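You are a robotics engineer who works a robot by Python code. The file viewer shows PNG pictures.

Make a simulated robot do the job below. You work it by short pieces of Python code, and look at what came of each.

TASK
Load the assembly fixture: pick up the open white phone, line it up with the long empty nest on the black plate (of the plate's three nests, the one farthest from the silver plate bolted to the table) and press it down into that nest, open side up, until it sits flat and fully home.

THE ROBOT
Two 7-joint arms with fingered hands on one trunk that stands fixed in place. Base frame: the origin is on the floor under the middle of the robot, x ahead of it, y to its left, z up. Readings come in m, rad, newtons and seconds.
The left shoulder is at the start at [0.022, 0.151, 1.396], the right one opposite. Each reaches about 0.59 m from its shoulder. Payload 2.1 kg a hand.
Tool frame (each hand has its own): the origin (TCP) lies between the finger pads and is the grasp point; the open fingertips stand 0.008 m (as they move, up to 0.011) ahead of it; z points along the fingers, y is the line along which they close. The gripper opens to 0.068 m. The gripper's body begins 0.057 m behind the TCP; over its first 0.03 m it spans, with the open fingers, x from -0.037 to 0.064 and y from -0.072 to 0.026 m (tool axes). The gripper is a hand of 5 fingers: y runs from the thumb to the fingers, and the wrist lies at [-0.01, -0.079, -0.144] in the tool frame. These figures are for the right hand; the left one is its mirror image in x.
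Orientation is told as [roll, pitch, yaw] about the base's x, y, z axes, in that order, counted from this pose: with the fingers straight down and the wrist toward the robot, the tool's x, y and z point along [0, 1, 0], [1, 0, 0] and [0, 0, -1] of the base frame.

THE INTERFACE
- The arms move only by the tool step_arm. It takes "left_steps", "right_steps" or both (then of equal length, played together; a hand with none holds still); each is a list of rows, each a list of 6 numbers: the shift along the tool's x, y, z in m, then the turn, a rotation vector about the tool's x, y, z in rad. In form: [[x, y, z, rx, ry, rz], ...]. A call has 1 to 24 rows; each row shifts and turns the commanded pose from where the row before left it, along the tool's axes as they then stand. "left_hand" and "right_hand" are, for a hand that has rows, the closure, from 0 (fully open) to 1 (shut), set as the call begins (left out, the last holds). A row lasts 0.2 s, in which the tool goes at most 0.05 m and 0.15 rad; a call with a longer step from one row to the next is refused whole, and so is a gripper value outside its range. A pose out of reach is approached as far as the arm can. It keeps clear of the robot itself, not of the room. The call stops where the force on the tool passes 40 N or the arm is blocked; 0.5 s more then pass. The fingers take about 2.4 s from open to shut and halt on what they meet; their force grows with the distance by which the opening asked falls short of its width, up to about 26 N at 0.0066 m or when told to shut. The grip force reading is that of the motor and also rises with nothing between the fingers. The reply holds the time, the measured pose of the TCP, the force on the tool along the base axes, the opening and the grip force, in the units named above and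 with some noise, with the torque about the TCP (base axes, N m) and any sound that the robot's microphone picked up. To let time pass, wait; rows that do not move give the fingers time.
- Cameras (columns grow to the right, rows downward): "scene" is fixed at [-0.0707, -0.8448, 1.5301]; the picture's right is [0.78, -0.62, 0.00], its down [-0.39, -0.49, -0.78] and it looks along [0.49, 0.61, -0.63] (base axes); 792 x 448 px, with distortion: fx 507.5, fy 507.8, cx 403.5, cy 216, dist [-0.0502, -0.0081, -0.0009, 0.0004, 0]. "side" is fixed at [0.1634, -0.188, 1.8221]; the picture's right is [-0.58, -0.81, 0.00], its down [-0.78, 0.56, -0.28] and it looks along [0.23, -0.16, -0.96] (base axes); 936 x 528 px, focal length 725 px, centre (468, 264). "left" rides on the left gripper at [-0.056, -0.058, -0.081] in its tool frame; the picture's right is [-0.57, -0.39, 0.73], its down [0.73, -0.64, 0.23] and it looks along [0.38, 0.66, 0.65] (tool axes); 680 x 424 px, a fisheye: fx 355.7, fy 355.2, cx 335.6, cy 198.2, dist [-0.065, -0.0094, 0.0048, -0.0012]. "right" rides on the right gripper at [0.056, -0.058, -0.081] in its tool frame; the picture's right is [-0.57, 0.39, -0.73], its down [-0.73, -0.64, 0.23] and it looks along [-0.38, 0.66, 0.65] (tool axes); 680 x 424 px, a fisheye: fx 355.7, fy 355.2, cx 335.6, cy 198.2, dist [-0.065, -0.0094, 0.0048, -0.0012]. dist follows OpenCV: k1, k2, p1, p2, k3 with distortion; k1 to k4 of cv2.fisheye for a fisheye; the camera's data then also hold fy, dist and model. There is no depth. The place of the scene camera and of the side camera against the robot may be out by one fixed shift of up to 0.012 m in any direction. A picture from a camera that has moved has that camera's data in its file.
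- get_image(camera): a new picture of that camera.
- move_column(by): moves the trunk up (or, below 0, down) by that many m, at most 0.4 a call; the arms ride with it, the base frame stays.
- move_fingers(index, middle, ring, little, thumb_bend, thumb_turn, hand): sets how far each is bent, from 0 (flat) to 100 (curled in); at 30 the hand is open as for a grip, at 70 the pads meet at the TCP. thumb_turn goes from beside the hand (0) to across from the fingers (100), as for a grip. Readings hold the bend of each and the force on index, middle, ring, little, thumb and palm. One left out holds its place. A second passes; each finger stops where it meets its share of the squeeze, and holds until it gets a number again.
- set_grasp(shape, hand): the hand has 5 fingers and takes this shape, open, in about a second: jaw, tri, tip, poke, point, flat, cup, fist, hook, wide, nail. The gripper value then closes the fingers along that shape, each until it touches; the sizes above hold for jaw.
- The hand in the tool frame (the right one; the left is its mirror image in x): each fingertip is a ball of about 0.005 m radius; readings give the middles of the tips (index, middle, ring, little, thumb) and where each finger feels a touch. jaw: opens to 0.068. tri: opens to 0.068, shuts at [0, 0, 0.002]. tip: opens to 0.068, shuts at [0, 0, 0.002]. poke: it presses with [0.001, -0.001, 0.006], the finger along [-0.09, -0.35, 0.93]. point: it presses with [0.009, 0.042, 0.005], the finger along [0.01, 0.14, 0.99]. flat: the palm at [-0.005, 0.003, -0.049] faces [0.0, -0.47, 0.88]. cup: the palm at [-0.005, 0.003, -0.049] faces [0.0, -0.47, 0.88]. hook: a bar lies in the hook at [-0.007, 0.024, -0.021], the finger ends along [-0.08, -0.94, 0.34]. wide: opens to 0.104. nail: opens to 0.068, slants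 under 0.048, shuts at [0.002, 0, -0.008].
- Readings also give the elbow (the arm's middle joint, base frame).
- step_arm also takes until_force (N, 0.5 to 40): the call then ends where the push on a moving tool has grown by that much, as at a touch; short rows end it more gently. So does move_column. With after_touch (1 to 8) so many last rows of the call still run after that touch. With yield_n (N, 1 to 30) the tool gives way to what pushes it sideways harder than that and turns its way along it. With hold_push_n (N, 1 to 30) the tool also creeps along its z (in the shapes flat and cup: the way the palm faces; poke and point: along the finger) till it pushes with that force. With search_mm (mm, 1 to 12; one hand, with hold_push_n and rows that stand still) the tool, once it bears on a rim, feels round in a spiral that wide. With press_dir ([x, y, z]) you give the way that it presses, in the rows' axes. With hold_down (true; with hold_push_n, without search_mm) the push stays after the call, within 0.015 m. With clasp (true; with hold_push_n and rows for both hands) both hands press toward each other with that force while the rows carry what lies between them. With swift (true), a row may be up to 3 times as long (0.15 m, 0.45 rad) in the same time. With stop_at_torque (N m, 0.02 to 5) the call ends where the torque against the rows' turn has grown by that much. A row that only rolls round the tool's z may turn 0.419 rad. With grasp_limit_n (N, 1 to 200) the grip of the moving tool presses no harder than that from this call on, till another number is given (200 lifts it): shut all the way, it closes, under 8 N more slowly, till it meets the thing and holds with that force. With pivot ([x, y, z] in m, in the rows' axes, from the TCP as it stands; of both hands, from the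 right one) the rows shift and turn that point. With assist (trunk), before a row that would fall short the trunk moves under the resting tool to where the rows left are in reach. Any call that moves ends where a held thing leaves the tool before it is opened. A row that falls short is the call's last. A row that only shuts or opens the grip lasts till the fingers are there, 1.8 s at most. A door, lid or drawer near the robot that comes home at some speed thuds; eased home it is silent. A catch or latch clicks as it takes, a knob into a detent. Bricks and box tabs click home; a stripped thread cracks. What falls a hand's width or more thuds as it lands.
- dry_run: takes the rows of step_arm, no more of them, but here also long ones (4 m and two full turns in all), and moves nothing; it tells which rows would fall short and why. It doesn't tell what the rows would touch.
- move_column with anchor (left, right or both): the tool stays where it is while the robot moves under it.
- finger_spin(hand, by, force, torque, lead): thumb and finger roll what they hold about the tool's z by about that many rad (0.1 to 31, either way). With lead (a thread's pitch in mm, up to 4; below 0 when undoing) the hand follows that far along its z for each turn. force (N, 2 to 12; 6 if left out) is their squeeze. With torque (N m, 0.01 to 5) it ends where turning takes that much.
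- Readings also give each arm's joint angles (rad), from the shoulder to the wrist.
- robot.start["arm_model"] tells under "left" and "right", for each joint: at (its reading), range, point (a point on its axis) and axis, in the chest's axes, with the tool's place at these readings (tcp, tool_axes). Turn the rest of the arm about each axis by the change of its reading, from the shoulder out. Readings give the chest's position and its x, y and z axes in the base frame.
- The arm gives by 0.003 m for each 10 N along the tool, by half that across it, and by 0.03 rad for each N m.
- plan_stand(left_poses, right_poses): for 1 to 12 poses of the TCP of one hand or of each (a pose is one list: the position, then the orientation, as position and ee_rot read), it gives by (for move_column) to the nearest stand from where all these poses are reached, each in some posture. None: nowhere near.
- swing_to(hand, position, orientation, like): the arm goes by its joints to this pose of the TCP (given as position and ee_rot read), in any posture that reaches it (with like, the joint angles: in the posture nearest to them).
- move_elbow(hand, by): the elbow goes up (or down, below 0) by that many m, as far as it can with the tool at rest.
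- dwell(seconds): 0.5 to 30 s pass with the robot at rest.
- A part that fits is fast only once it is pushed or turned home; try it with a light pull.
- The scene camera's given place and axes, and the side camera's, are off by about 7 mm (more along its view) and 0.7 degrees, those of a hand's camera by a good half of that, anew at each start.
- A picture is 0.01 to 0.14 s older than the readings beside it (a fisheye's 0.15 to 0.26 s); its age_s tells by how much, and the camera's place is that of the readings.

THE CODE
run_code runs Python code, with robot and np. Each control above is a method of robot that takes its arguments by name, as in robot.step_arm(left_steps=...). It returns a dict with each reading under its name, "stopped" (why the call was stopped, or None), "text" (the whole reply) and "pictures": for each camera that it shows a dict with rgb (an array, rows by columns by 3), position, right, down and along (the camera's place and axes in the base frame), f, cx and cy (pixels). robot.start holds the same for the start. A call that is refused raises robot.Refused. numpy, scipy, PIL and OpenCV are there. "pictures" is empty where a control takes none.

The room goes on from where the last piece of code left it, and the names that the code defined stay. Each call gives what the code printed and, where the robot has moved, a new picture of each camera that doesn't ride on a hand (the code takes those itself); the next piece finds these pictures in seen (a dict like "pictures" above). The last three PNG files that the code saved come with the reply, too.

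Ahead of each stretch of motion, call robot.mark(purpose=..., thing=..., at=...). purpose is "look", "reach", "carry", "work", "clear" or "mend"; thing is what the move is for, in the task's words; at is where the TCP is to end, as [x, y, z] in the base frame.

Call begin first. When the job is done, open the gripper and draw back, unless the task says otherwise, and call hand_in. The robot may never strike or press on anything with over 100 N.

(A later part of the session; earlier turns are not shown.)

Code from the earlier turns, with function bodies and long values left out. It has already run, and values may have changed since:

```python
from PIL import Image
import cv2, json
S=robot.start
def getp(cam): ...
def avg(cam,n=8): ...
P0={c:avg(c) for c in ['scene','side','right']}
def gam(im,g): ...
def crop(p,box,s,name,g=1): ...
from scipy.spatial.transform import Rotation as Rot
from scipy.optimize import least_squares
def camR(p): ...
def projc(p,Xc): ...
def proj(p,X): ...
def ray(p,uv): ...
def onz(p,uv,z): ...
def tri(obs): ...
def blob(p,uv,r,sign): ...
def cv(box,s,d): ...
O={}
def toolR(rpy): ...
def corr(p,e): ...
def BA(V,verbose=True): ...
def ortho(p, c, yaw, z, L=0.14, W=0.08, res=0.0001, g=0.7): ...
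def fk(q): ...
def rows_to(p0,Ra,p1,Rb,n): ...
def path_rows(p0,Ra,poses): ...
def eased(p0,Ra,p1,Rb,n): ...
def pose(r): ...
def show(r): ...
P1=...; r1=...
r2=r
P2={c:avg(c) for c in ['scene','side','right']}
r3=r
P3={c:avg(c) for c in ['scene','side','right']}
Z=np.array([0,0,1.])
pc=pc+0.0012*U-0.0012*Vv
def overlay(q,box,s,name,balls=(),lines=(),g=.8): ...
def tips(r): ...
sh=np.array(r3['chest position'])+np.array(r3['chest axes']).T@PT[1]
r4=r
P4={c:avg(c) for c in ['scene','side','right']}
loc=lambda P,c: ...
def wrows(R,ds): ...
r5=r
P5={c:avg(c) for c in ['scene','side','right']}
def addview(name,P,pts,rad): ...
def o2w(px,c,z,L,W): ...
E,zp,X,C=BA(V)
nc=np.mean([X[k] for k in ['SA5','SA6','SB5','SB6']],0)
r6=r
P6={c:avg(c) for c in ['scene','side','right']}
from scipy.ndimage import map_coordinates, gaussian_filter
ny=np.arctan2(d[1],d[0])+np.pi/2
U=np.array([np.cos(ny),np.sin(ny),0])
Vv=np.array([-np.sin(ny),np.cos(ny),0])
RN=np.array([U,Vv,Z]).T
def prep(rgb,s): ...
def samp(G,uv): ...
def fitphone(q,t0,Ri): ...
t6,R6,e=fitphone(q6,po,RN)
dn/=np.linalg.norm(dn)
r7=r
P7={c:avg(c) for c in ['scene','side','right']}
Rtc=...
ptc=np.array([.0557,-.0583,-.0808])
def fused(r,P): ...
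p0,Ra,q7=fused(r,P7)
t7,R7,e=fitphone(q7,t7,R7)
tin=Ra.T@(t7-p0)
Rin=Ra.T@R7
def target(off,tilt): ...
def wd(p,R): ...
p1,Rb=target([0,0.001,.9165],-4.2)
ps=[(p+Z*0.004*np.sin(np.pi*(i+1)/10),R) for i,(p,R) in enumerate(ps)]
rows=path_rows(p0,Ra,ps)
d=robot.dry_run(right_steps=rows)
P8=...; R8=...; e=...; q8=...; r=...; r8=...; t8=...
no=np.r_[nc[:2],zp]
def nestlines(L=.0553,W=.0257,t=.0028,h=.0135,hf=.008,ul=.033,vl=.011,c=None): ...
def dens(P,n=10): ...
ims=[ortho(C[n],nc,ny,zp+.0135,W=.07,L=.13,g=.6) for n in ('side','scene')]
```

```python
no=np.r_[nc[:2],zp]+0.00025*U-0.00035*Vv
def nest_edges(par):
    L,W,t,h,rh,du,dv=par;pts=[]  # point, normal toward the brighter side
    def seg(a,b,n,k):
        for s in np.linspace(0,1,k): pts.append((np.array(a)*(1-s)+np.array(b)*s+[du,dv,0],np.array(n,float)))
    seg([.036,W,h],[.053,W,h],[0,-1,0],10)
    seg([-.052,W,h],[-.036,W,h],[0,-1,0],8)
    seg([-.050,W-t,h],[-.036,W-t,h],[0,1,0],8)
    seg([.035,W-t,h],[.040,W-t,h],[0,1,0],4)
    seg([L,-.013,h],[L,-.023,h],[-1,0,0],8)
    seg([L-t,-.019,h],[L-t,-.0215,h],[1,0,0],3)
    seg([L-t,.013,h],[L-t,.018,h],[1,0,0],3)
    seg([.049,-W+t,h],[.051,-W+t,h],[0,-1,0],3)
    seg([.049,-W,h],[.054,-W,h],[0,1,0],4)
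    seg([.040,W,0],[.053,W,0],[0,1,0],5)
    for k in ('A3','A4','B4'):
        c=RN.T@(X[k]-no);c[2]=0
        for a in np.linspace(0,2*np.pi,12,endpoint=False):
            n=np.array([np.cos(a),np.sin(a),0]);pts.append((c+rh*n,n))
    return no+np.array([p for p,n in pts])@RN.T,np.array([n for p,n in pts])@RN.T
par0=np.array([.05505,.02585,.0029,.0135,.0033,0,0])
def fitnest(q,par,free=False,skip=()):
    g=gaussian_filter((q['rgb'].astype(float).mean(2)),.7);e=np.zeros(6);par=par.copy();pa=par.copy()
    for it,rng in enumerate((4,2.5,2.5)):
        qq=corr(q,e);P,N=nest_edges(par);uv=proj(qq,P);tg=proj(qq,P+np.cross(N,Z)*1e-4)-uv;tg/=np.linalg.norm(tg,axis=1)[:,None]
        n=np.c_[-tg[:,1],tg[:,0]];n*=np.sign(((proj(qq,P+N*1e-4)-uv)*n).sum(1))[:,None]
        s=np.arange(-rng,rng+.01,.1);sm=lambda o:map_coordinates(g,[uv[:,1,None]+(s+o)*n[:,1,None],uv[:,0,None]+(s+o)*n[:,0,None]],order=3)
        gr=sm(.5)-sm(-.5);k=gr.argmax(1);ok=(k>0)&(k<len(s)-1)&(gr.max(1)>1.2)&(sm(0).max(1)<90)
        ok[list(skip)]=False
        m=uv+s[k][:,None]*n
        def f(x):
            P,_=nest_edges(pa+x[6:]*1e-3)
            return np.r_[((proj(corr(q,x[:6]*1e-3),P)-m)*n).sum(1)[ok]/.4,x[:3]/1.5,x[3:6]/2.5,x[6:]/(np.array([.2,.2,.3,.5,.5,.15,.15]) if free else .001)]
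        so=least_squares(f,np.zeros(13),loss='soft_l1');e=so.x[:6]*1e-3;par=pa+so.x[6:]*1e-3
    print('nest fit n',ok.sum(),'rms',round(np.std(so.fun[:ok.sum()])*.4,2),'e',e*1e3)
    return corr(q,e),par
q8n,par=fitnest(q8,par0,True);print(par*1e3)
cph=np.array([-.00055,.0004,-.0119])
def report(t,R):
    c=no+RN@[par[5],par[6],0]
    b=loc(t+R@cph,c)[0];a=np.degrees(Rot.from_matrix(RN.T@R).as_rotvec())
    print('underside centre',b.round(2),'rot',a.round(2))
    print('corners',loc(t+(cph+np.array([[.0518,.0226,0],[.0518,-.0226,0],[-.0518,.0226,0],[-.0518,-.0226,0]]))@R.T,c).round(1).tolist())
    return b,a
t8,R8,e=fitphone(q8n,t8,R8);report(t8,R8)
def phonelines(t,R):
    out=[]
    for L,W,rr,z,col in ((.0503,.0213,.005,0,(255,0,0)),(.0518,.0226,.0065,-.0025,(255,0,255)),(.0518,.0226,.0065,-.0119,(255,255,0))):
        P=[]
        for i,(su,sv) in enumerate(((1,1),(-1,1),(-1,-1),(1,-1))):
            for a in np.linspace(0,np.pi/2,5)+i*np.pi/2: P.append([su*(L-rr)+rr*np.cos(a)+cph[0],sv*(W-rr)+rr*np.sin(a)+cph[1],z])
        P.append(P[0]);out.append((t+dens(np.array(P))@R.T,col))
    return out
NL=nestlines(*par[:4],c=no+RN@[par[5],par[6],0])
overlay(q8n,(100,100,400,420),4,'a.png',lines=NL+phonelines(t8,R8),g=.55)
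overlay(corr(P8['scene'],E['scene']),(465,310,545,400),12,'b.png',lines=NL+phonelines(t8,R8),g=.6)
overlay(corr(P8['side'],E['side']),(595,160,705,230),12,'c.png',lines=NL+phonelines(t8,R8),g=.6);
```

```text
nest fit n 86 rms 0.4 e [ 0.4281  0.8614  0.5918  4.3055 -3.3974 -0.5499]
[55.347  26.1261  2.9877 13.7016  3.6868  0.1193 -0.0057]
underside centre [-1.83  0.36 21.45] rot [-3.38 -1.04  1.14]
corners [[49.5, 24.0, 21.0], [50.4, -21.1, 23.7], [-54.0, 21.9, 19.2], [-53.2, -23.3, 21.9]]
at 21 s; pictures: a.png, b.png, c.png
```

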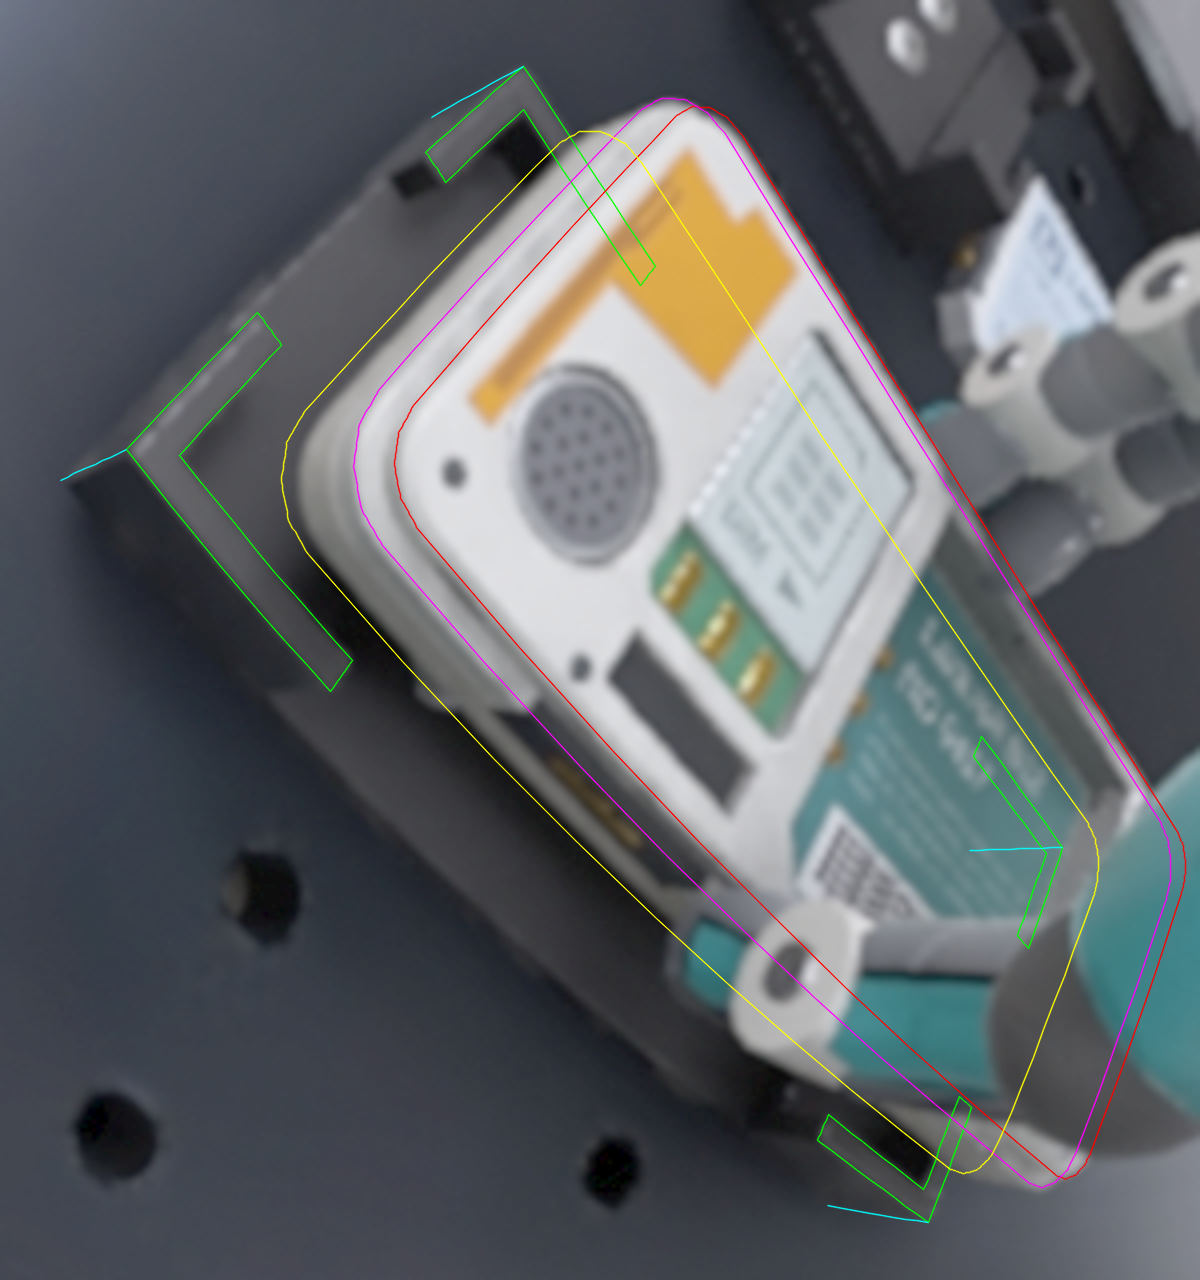

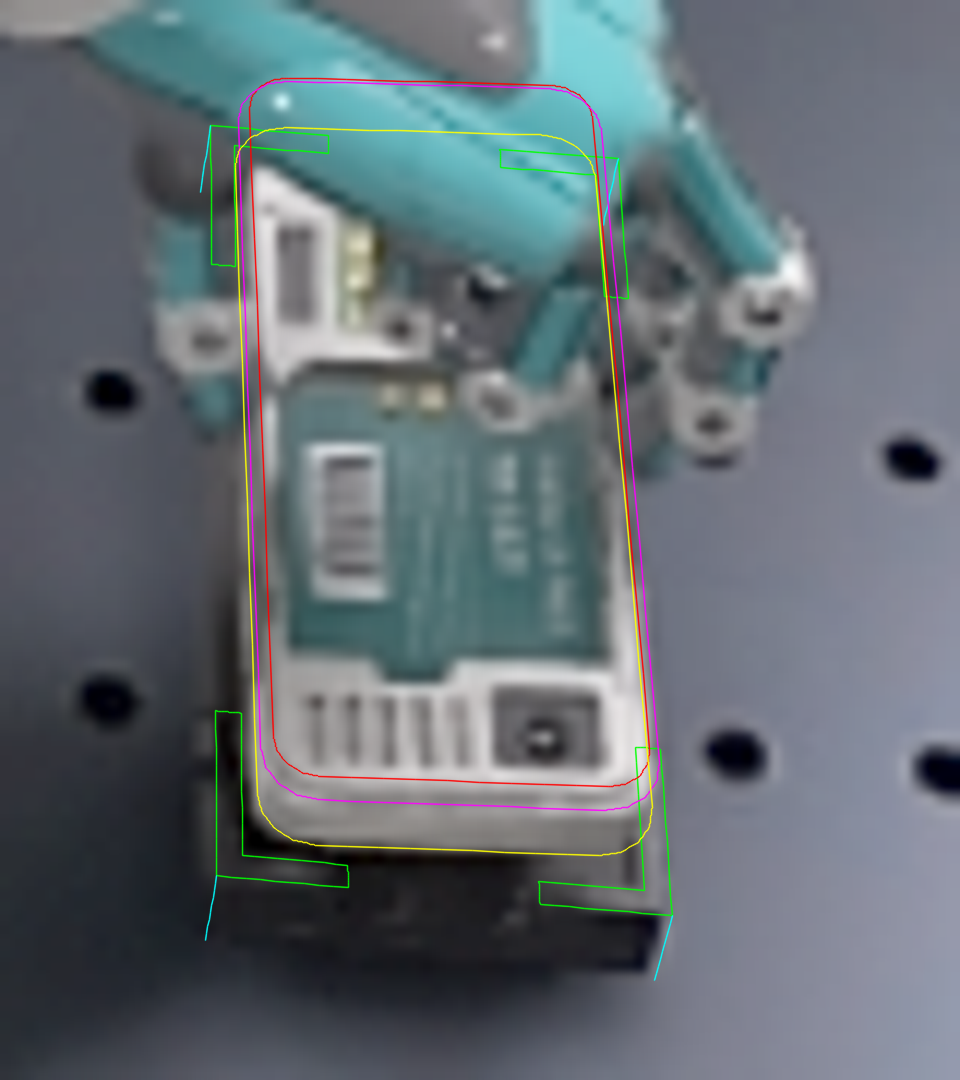

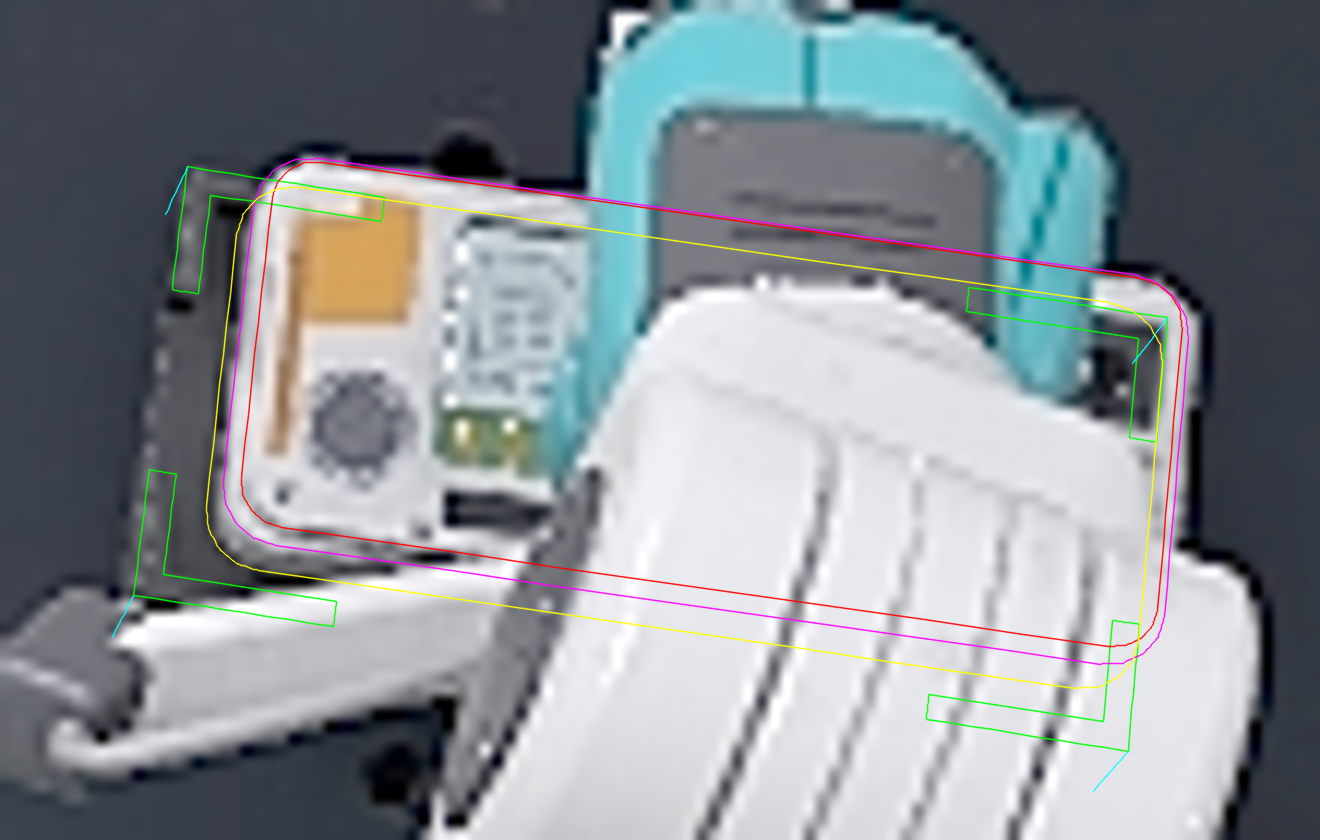

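```python
cn=no+RN@[par[5],par[6],0]
def correction(r,P,t,R,qn,goal,tilt):
    # tool pose in the nest-fitted frame
    pm,Rm,q=fused(r,P);dR=camR(qn)@camR(q).T
    Rt=dR@Rm;pt=qn['position']+dR@(pm-q['position'])
    Rp=RN@Rot.from_rotvec([np.radians(tilt),0,0]).as_matrix();D=Rp@R.T
    b=t+R@cph
    return pt,Rt,cn+RN@goal+D@(pt-b),D@Rt
def measure(r,t,R,pprev):
    P={c:avg(c,6) for c in ['scene','side','right']}
    pm,Rm,q=fused(r,P);qn,_=fitnest(q,par)
    t,R,e=fitphone(qn,qn['position']+camR(qn)@pprev[0],camR(qn)@pprev[1]);print('phone fit',round(e,2));report(t,R)
    return P,qn,t,R,(camR(qn).T@(t-qn['position']),camR(qn).T@R)
inc=(camR(q8n).T@(t8-q8n['position']),camR(q8n).T@R8)
pt,Rt,p1,Rb=correction(r8,P8,t8,R8,q8n,[0,0,.0165],-1.7)
rows=path_rows(pt,Rt,eased(pt,Rt,p1,Rb,5));d=robot.dry_run(right_steps=rows);print(d['text'],np.sum(rows,0))
if 'every row' in d['text']:
    r=robot.step_arm(right_steps=rows);show(r);r9=r
    P9,q9,t9,R9,inc=measure(r,t8,R8,inc)
    overlay(q9,(100,100,400,420),4,'a.png',lines=NL+phonelines(t9,R9),g=.55)
    for c in ('scene','side'):
        print(c,P9[c]['position']-P0[c]['position'],[(blob(P9[c],O[c][k],4.2,-1)-O[c][k]).round(2) for k in ('A15','B15','A11','B11')])
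```

```text
every row is in reach
right fingertips at the last pose, as now bent (base frame): [[0.331, -0.6, 0.92], [0.323, -0.607, 0.921], [0.3, -0.588, 0.966], [0.295, -0.594, 0.971], [0.294, -0.57, 0.918]] [ 0.0027  0.0003  0.0047  0.0319 -0.0191  0.0143]
time: 22.5
right_position: [0.312, -0.5867, 0.9211]
right_ee_rot: [-0.151, -0.069, -0.788]
right_force: [0.5, -0.1, -0.7]
right_torque: [0.0, -0.01, 0.02]
right_width: 0.0337
right_grasp_force: 11.9
right_shape: tri
right_bend: [49.0, 49.0, 100.0, 100.0, 53.0, 100.0]
right_finger forces: [5.9, 5.5, 0.1, 0.1, 11.4, 0.0]
right_fingertips: [[0.005, 0.0229, 0.0021], [-0.0055, 0.0227, 0.0044], [-0.0156, -0.0047, -0.0432], [-0.0233, -0.0025, -0.0471], [-0.0014, -0.0238, 0.0024]]
right_touch: [[0.0047, 0.0214, 0.0028], [-0.006, 0.0199, 0.003], -, -, [-0.0003, -0.0217, 0.0016]]
right_joint angles: [1.288, 1.065, 0.194, 0.572, 0.201, -1.211, -0.26]
right_elbow: [0.15, -0.3458, 1.0108]
right joints allow a turn about the tool's z of: [0.698, -0.175]
trunk travel left (down, up): [-0.27, 0.633]
chest position: [0.0323, -0.0032, 1.032]
chest axes: [[0.9918, 0.0003, -0.1279], [0.0, 1.0, 0.0026], [0.1279, -0.0026, 0.9918]]
stopped None
nest fit n 83 rms 0.51 e [ 0.5933  1.9444  0.5423  2.822  -2.8626  0.1363]
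phone fit 0.22
underside centre [ 0.52  0.07 15.94] rot [-1.9  -0.32  0.13]
corners [[52.3, 22.8, 15.5], [52.4, -22.4, 17.0], [-51.3, 22.5, 14.9], [-51.2, -22.6, 16.4]]
scene [0. 0. 0.] [array([ 0., -0.]), array([-0., -0.]), array([ 0., -0.]), array([-0., -0.])]
side [ 0.  0. -0.] [array([-0.,  0.]), array([-0.  , -0.01]), array([-0.01, -0.01]), array([0.01, 0.  ])]
at 22 s; pictures: scene, side, a.png
```

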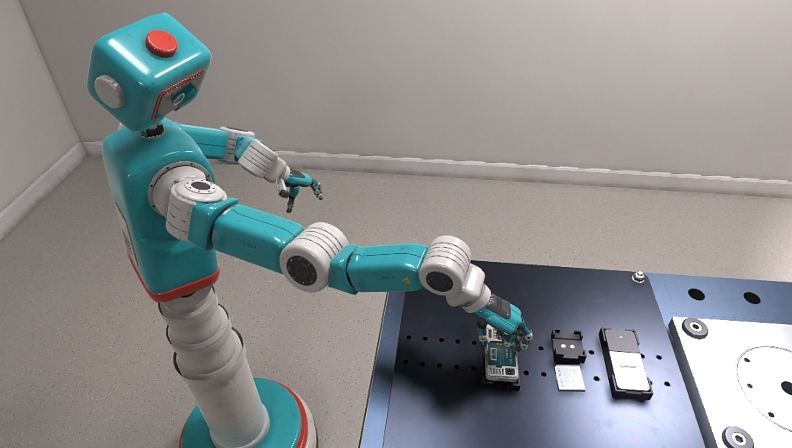

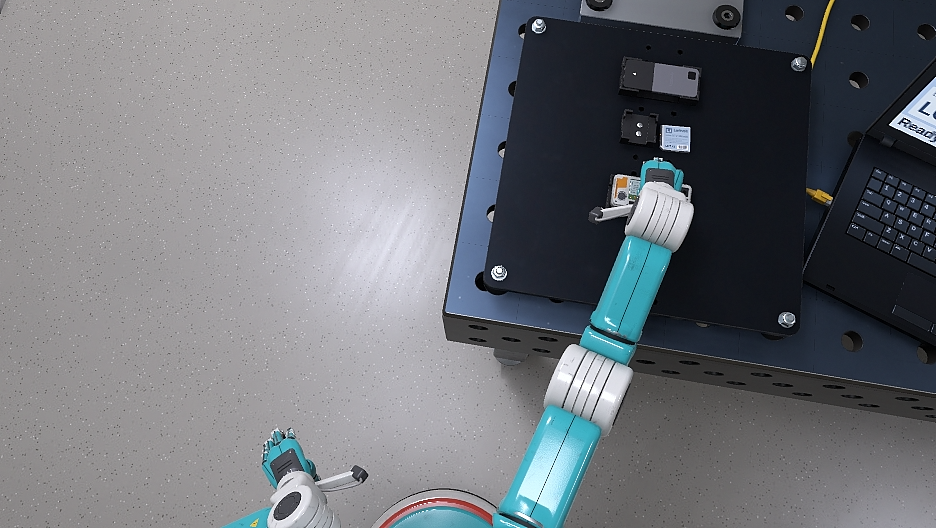

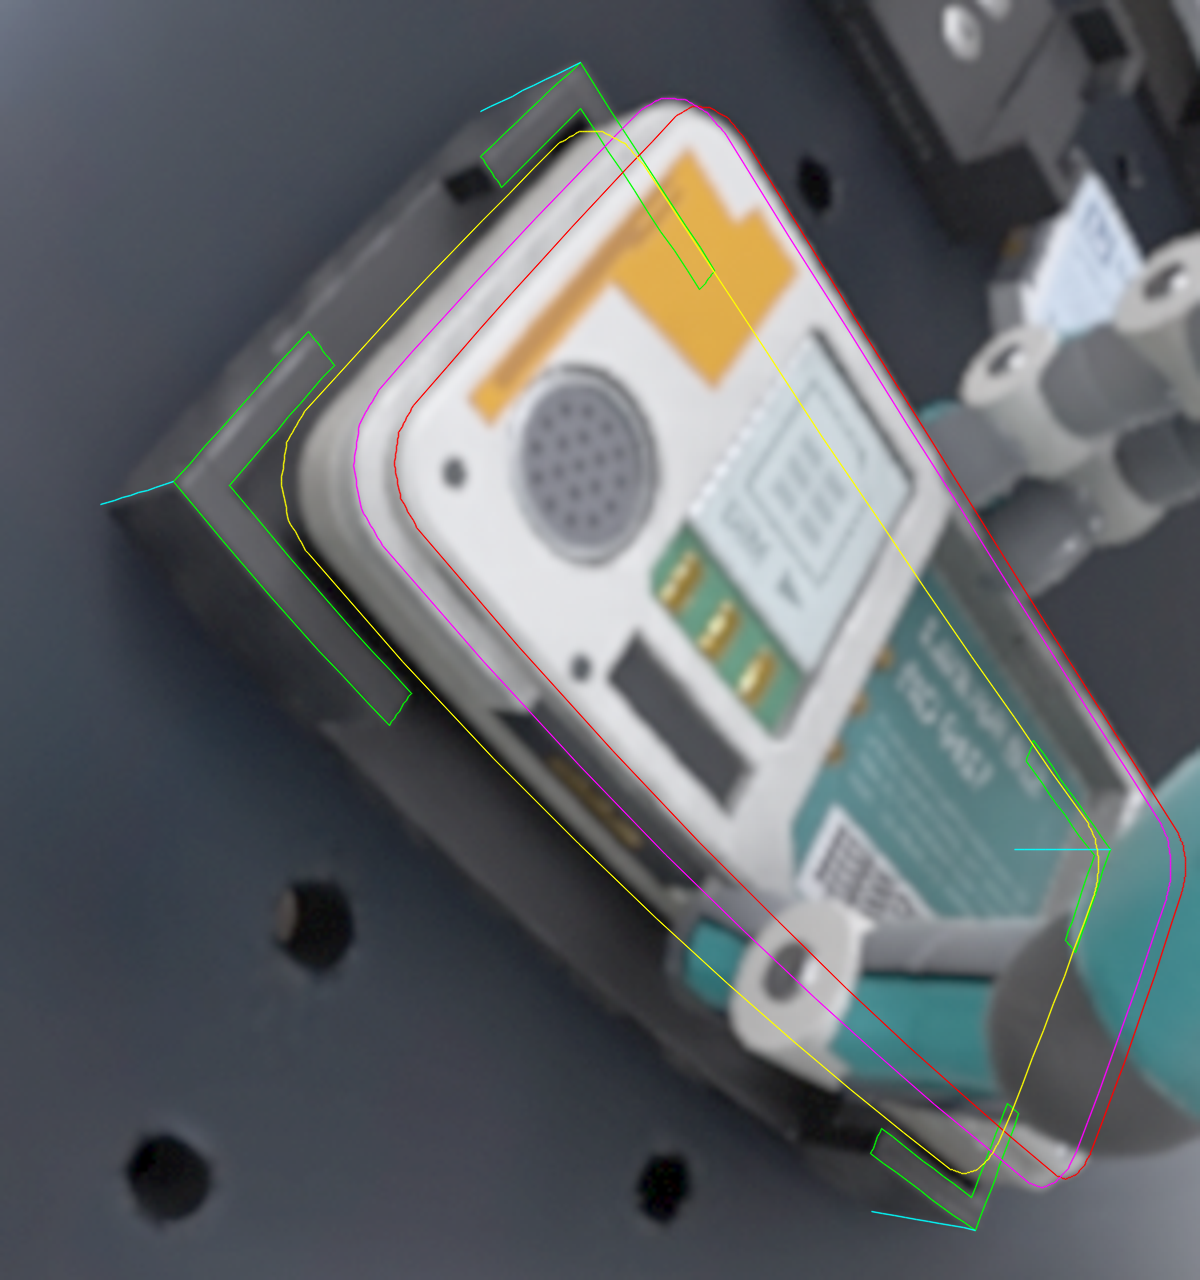

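```python
pt,Rt,p1,Rb=correction(r9,P9,t9,R9,q9,[.0001,0,.0148],-1.2)
ps=eased(pt,Rt,p1,Rb,2)+[(p1-Z*0.0008*i,Rb) for i in range(1,12)]
rows=path_rows(pt,Rt,ps);d=robot.dry_run(right_steps=rows);print(d['text'])
if 'every row' in d['text']:
    robot.mark(purpose='carry',thing='open white phone into the long empty nest',at=[0.3117,-0.587,0.913])
    r=robot.step_arm(right_steps=rows,until_force=4);show(r);r10=r
    P10,q10,t10,R10,inc=measure(r,t9,R9,inc)
    overlay(q10,(100,100,400,420),4,'a.png',lines=NL+phonelines(t10,R10),g=.55)
```

```text
every row is in reach
right fingertips at the last pose, as now bent (base frame): [[0.331, -0.601, 0.91], [0.323, -0.608, 0.911], [0.301, -0.589, 0.956], [0.296, -0.595, 0.961], [0.294, -0.571, 0.908]]
time: 25.9
right_position: [0.3126, -0.5869, 0.9126]
right_ee_rot: [-0.159, -0.051, -0.794]
right_force: [-0.7, -0.1, 0.9]
right_torque: [0.05, 0.02, -0.03]
right_width: 0.0337
right_grasp_force: 12.2
right_shape: tri
right_bend: [49.0, 49.0, 100.0, 100.0, 59.0, 100.0]
right_finger forces: [5.6, 5.6, 0.1, 0.0, 12.5, 0.0]
right_fingertips: [[0.005, 0.0229, 0.0021], [-0.0055, 0.0227, 0.0044], [-0.0162, -0.0034, -0.0428], [-0.0233, -0.0025, -0.0471], [-0.0014, -0.0238, 0.0024]]
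right_touch: [[0.005, 0.0199, 0.0028], [-0.0056, 0.0197, 0.0018], -, -, [-0.0003, -0.0216, 0.002]]
right_joint angles: [1.332, 1.056, 0.162, 0.499, 0.176, -1.171, -0.262]
right_elbow: [0.1521, -0.3448, 1.0131]
right joints allow a turn about the tool's z of: [0.698, 0.0]
trunk travel left (down, up): [-0.27, 0.633]
chest position: [0.032, -0.0029, 1.032]
chest axes: [[0.9918, 0.0002, -0.1277], [0.0001, 1.0, 0.0023], [0.1277, -0.0023, 0.9918]]
stopped in row 13 (right hand): the force on the tool changed by as much as was asked; the commanded pose now lies on the row's line, as far along as the tool got
stopped stopped in row 13 (right hand): the force on the tool changed by as much as was asked; the commanded pose now lies on the row's line, as far along as the tool got
nest fit n 76 rms 0.57 e [-0.0736  1.1677  0.0971  2.8713 -2.3852 -0.5263]
phone fit 0.21
underside centre [0.44 0.19 7.36] rot [-0.39 -0.23  0.85]
corners [[51.9, 23.6, 7.4], [52.6, -21.6, 7.7], [-51.7, 22.0, 7.0], [-51.0, -23.2, 7.3]]
at 26 s; pictures: scene, side, a.png
```

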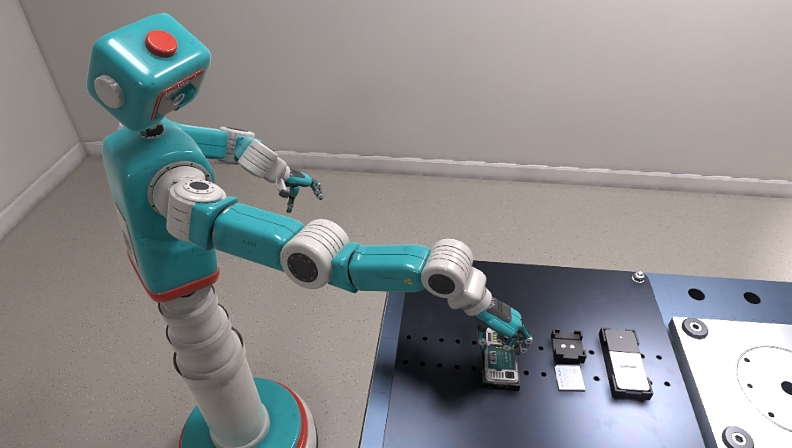

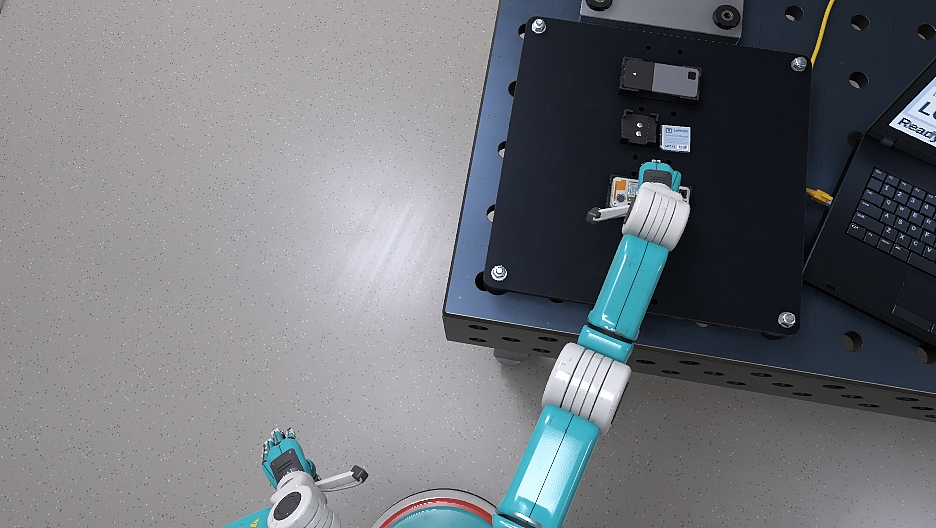

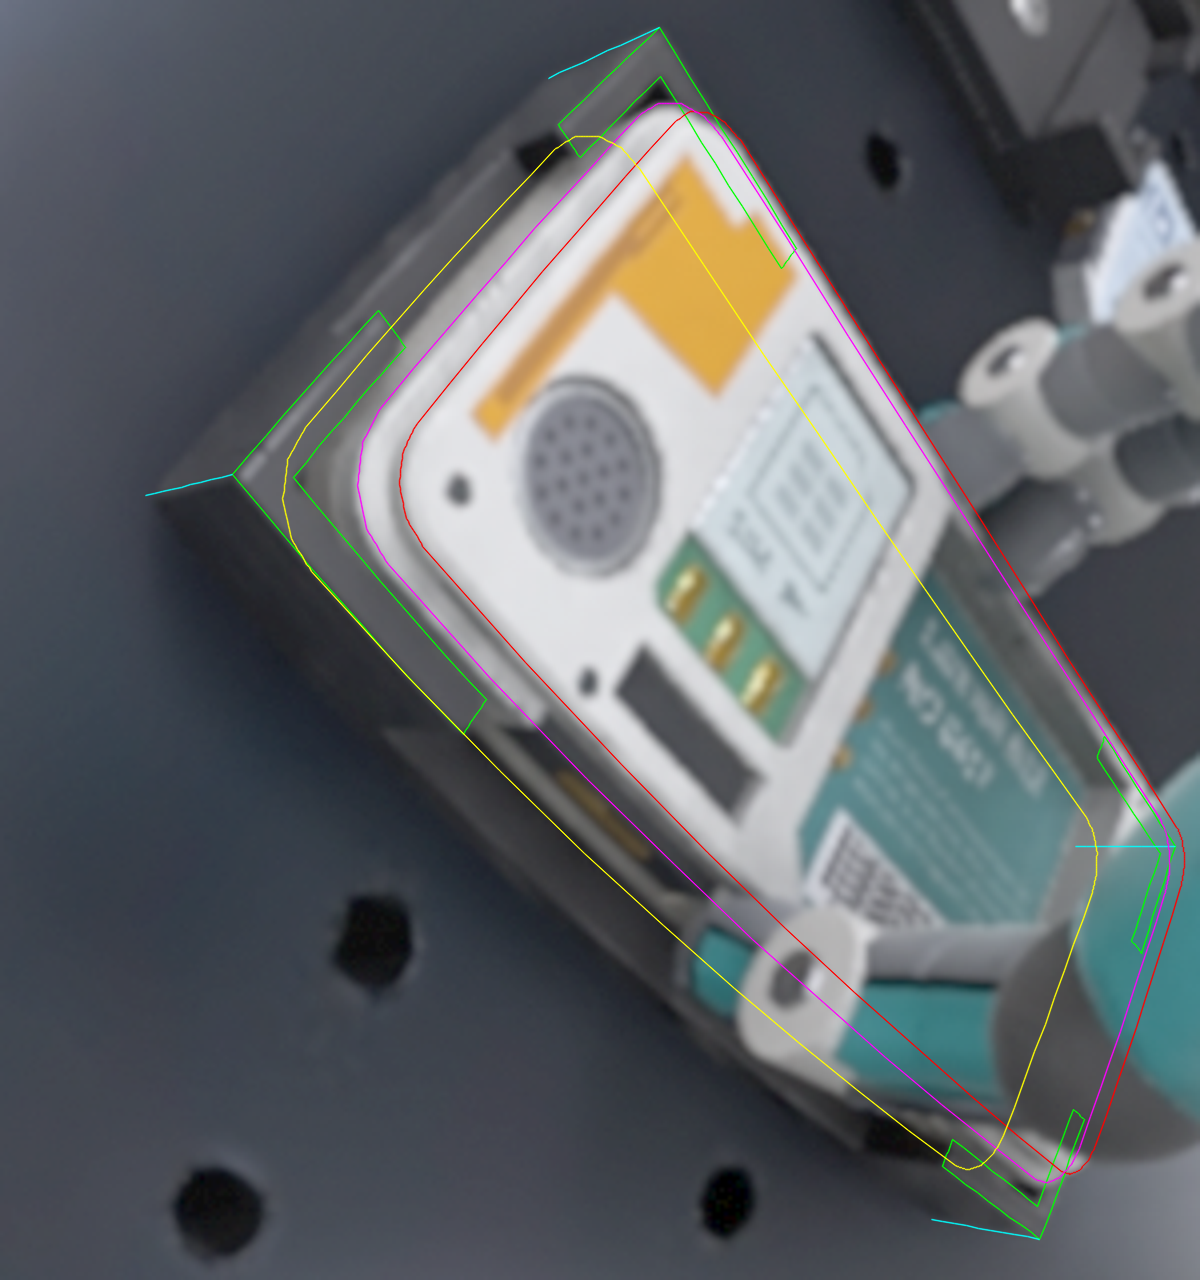

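```python
def plane_img(q,o,a,b,A,B,res=.00005,g=.5):
    aa,bb=np.meshgrid(np.arange(*A,res),np.arange(B[1],B[0],-res))
    uv=proj(q,(o+aa[...,None]*a+bb[...,None]*b).reshape(-1,3)).reshape(*aa.shape,2).astype(np.float32)
    im=cv2.remap(np.clip(q['rgb']*4.,0,255).astype(np.uint8),uv[...,0],uv[...,1],cv2.INTER_CUBIC)
    for h in range(0,16,2):
        y=int((B[1]-h*1e-3)/res);cv2.line(im,(0,y),(25,y),(255,0,0),1);cv2.putText(im,str(h),(28,y+4),0,.45,(255,0,0))
    return im
Image.fromarray(np.vstack([plane_img(q,cn+par[0]*U,Vv,Z,(-.03,.03),(-.002,.016)) for q in (C['r2'],C['r3'],q10)]+[plane_img(C['scene'],cn-par[0]*U,Vv,Z,(-.03,.03),(-.002,.016))])).save('a.png')
Image.fromarray(np.vstack([plane_img(q,cn+par[1]*Vv,U,Z,(-.06,.06),(-.002,.020),res=.00008) for q in (C['r2'],q8n,q9,q10)])).save('b.png')
crop(P10['scene'],(465,310,545,400),12,'c.png',.6)
```

```text
at 26 s; pictures: a.png, b.png, c.png
```

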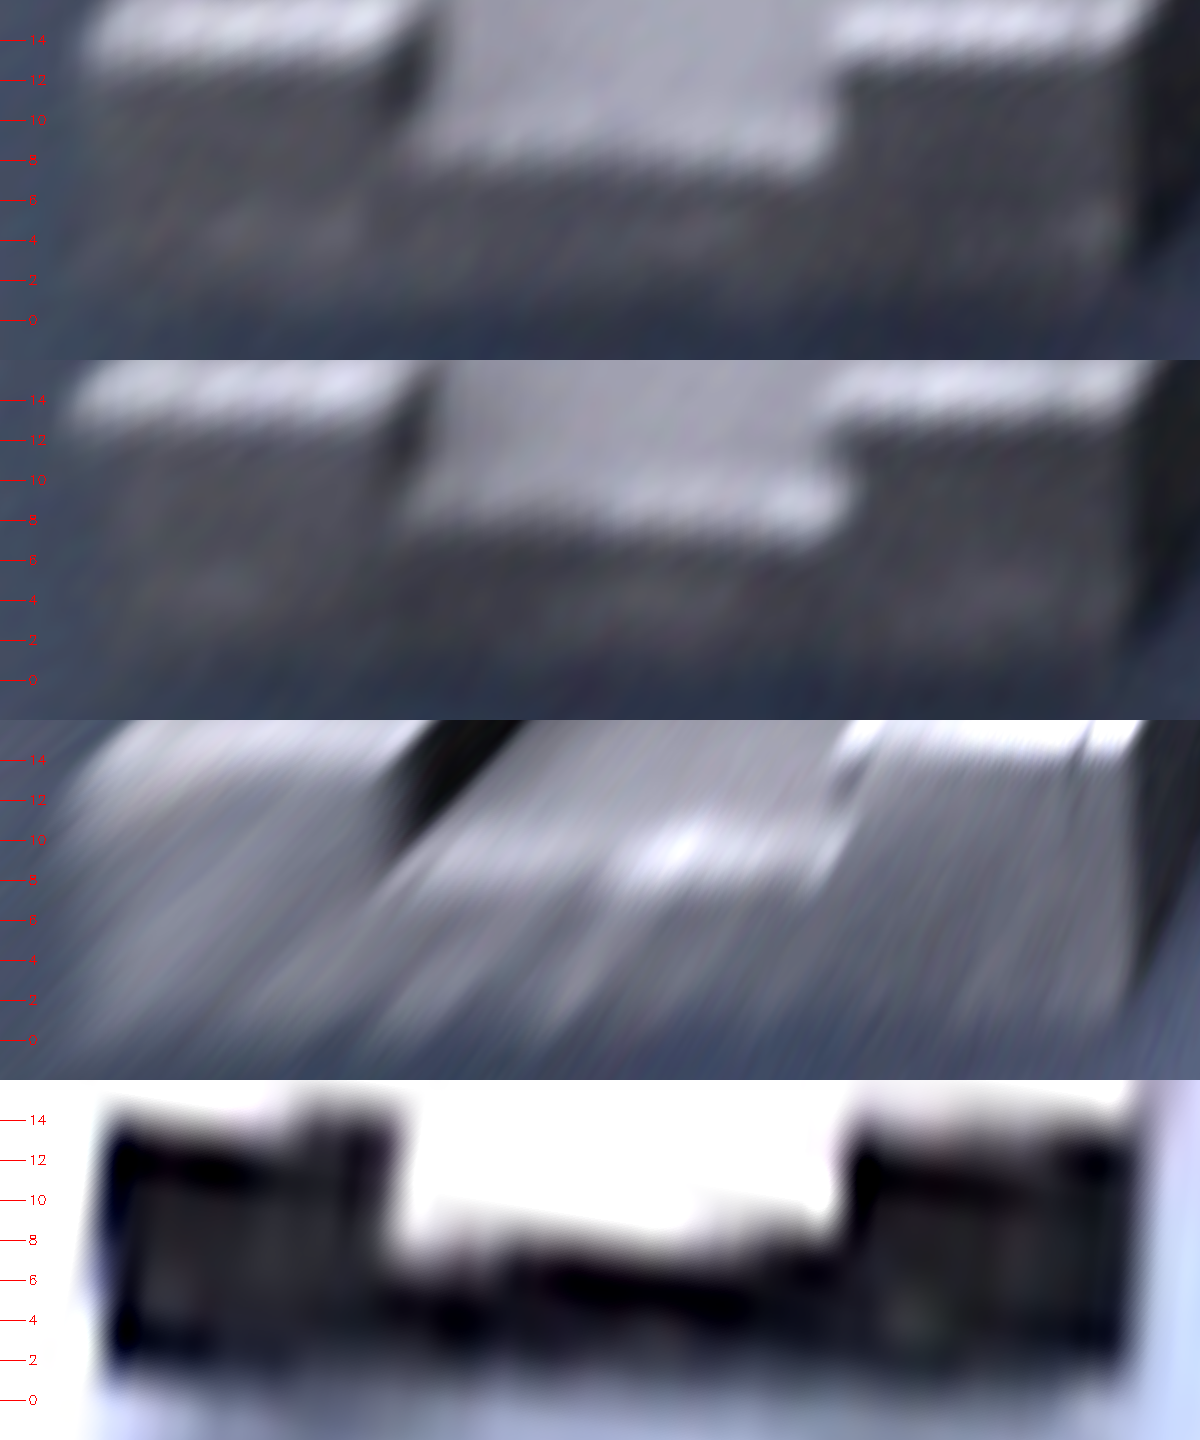

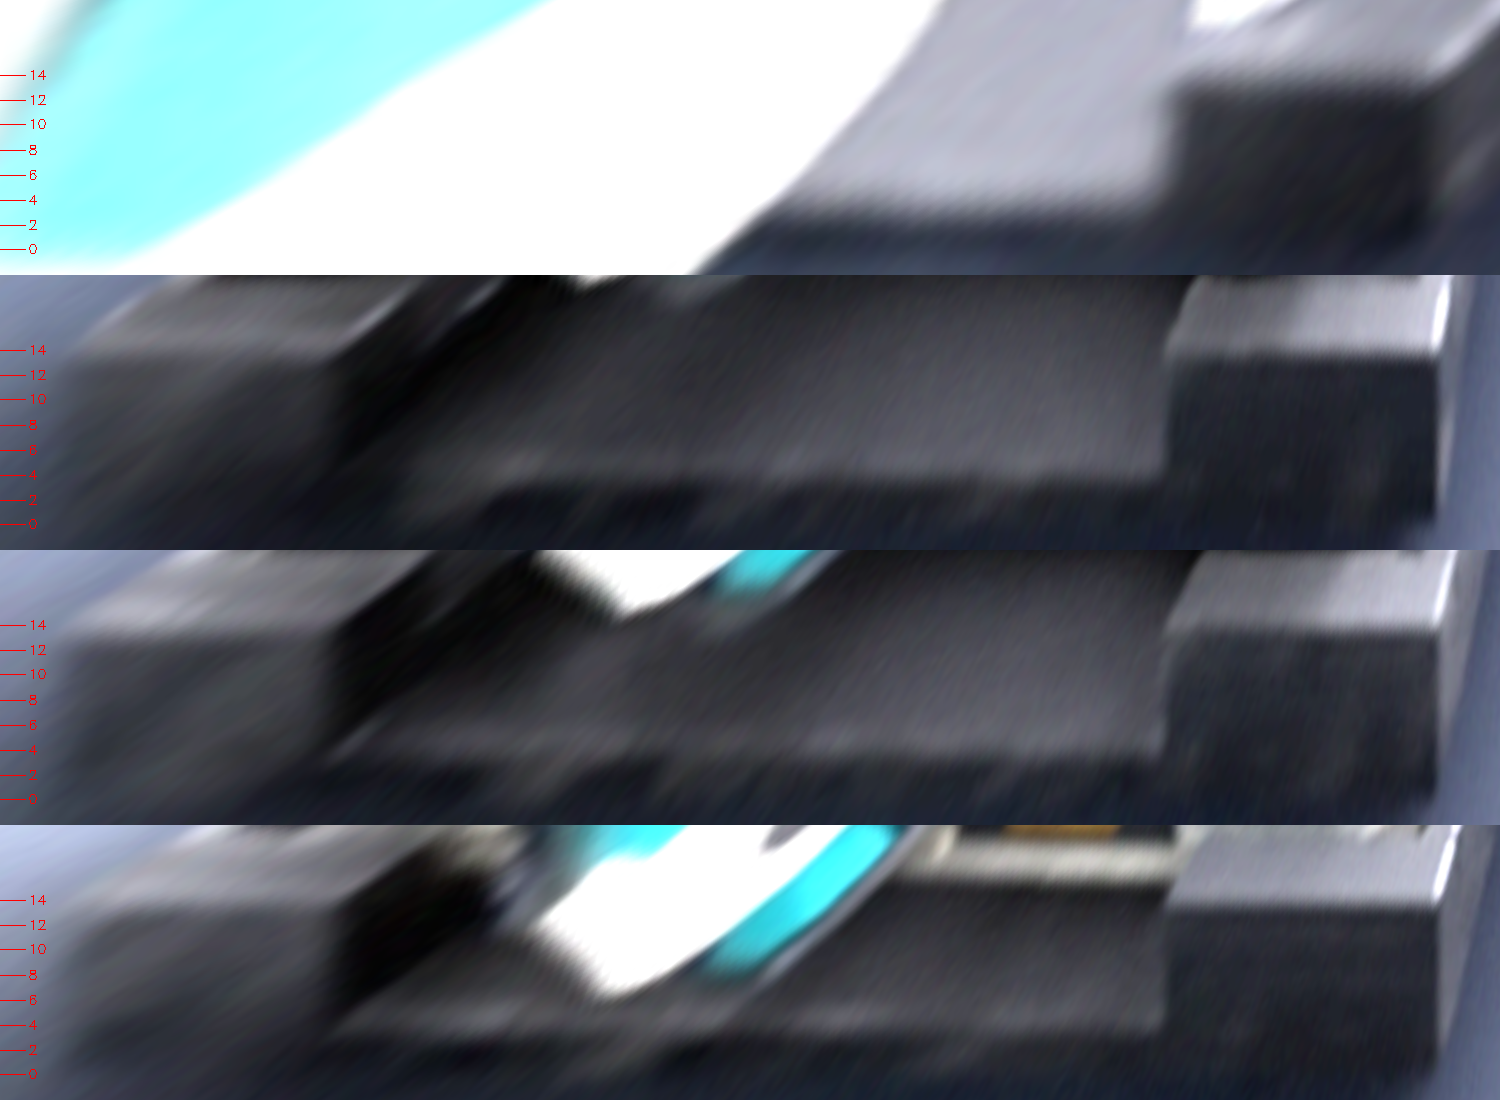

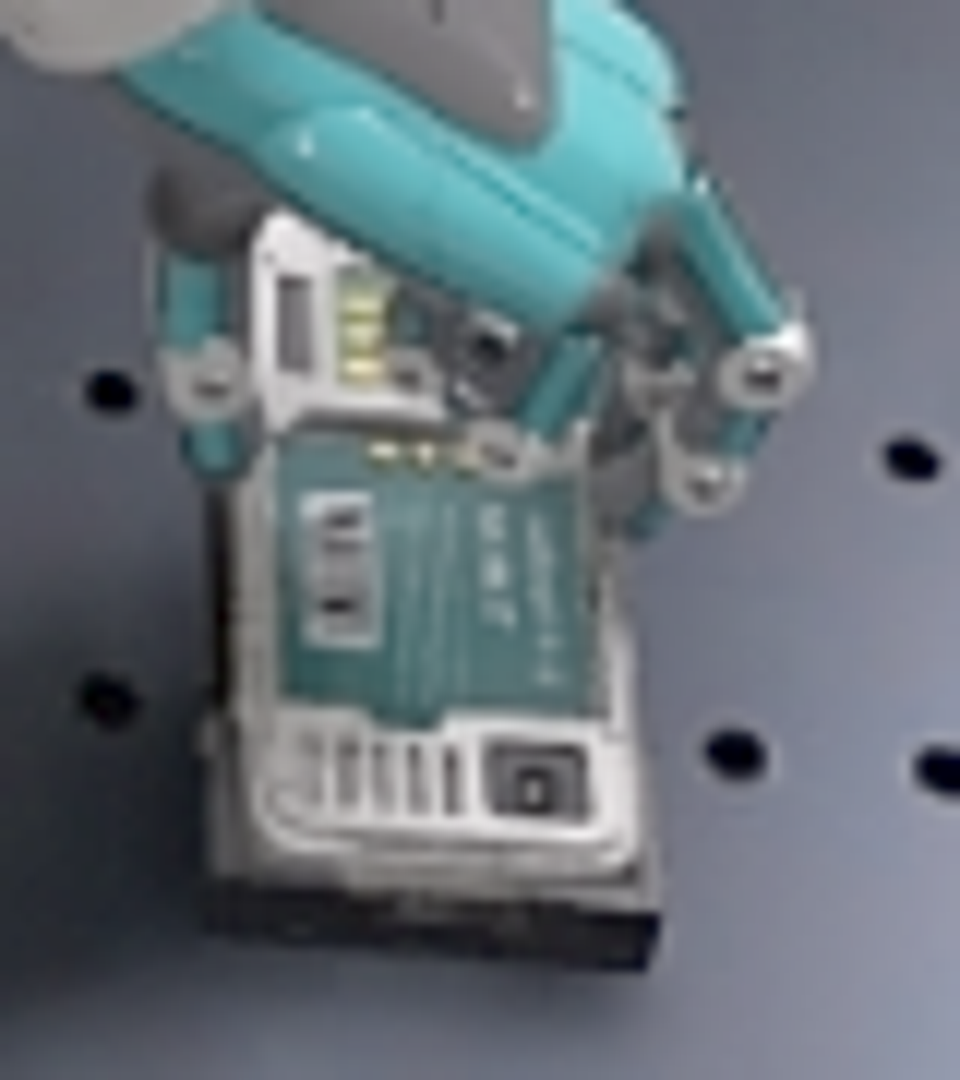

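```python
p0,Ra=pose(r)
robot.mark(purpose='work',thing='press the open white phone home in the nest',at=[0.3125,-0.587,0.911])
r=robot.step_arm(right_steps=[[0]*6]*7,hold_push_n=12,press_dir=(Ra.T@-Z).tolist());show(r);r11=r
P11,q11,t11,R11,inc=measure(r,t10,R10,inc)
overlay(q11,(100,100,400,420),4,'a.png',lines=NL+phonelines(t11,R11),g=.55);
```

```text
time: 27.5
right_position: [0.3108, -0.5869, 0.9117]
right_ee_rot: [-0.16, -0.051, -0.794]
right_force: [2.0, -2.2, 12.9]
right_mean force: [1.34, -1.06, 9.41]
right_torque: [0.13, 0.11, -0.04]
right_width: 0.035
right_grasp_force: 11.8
right_shape: tri
right_bend: [48.0, 48.0, 100.0, 100.0, 53.0, 100.0]
right_finger forces: [8.6, 6.9, 0.0, 0.0, 16.7, 0.0]
right_fingertips: [[0.0054, 0.0231, 0.002], [-0.0061, 0.024, 0.0039], [-0.0162, -0.0034, -0.0428], [-0.0233, -0.0025, -0.0471], [-0.0006, -0.0239, 0.0017]]
right_touch: [[0.0057, 0.0212, 0.0032], [-0.0056, 0.0201, 0.0018], -, -, [-0.0008, -0.0221, 0.0037]]
right_joint angles: [1.328, 1.058, 0.166, 0.49, 0.178, -1.162, -0.264]
right_elbow: [0.1549, -0.3429, 1.0156]
right joints allow a turn about the tool's z of: [0.698, 0.0]
trunk travel left (down, up): [-0.27, 0.633]
chest position: [0.0313, -0.0018, 1.0317]
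chest axes: [[0.9919, 0.0001, -0.1272], [0.0, 1.0, 0.0005], [0.1272, -0.0005, 0.9919]]
stopped None
nest fit n 79 rms 0.49 e [-0.3063  0.8472 -0.48    4.1173 -4.164   0.3108]
phone fit 0.22
underside centre [0.34 0.49 7.1 ] rot [ 0.04 -0.16  0.8 ]
corners [[51.8, 23.8, 7.3], [52.5, -21.4, 7.2], [-51.8, 22.4, 7.0], [-51.1, -22.8, 6.9]]
at 28 s; pictures: scene, side, a.png
```

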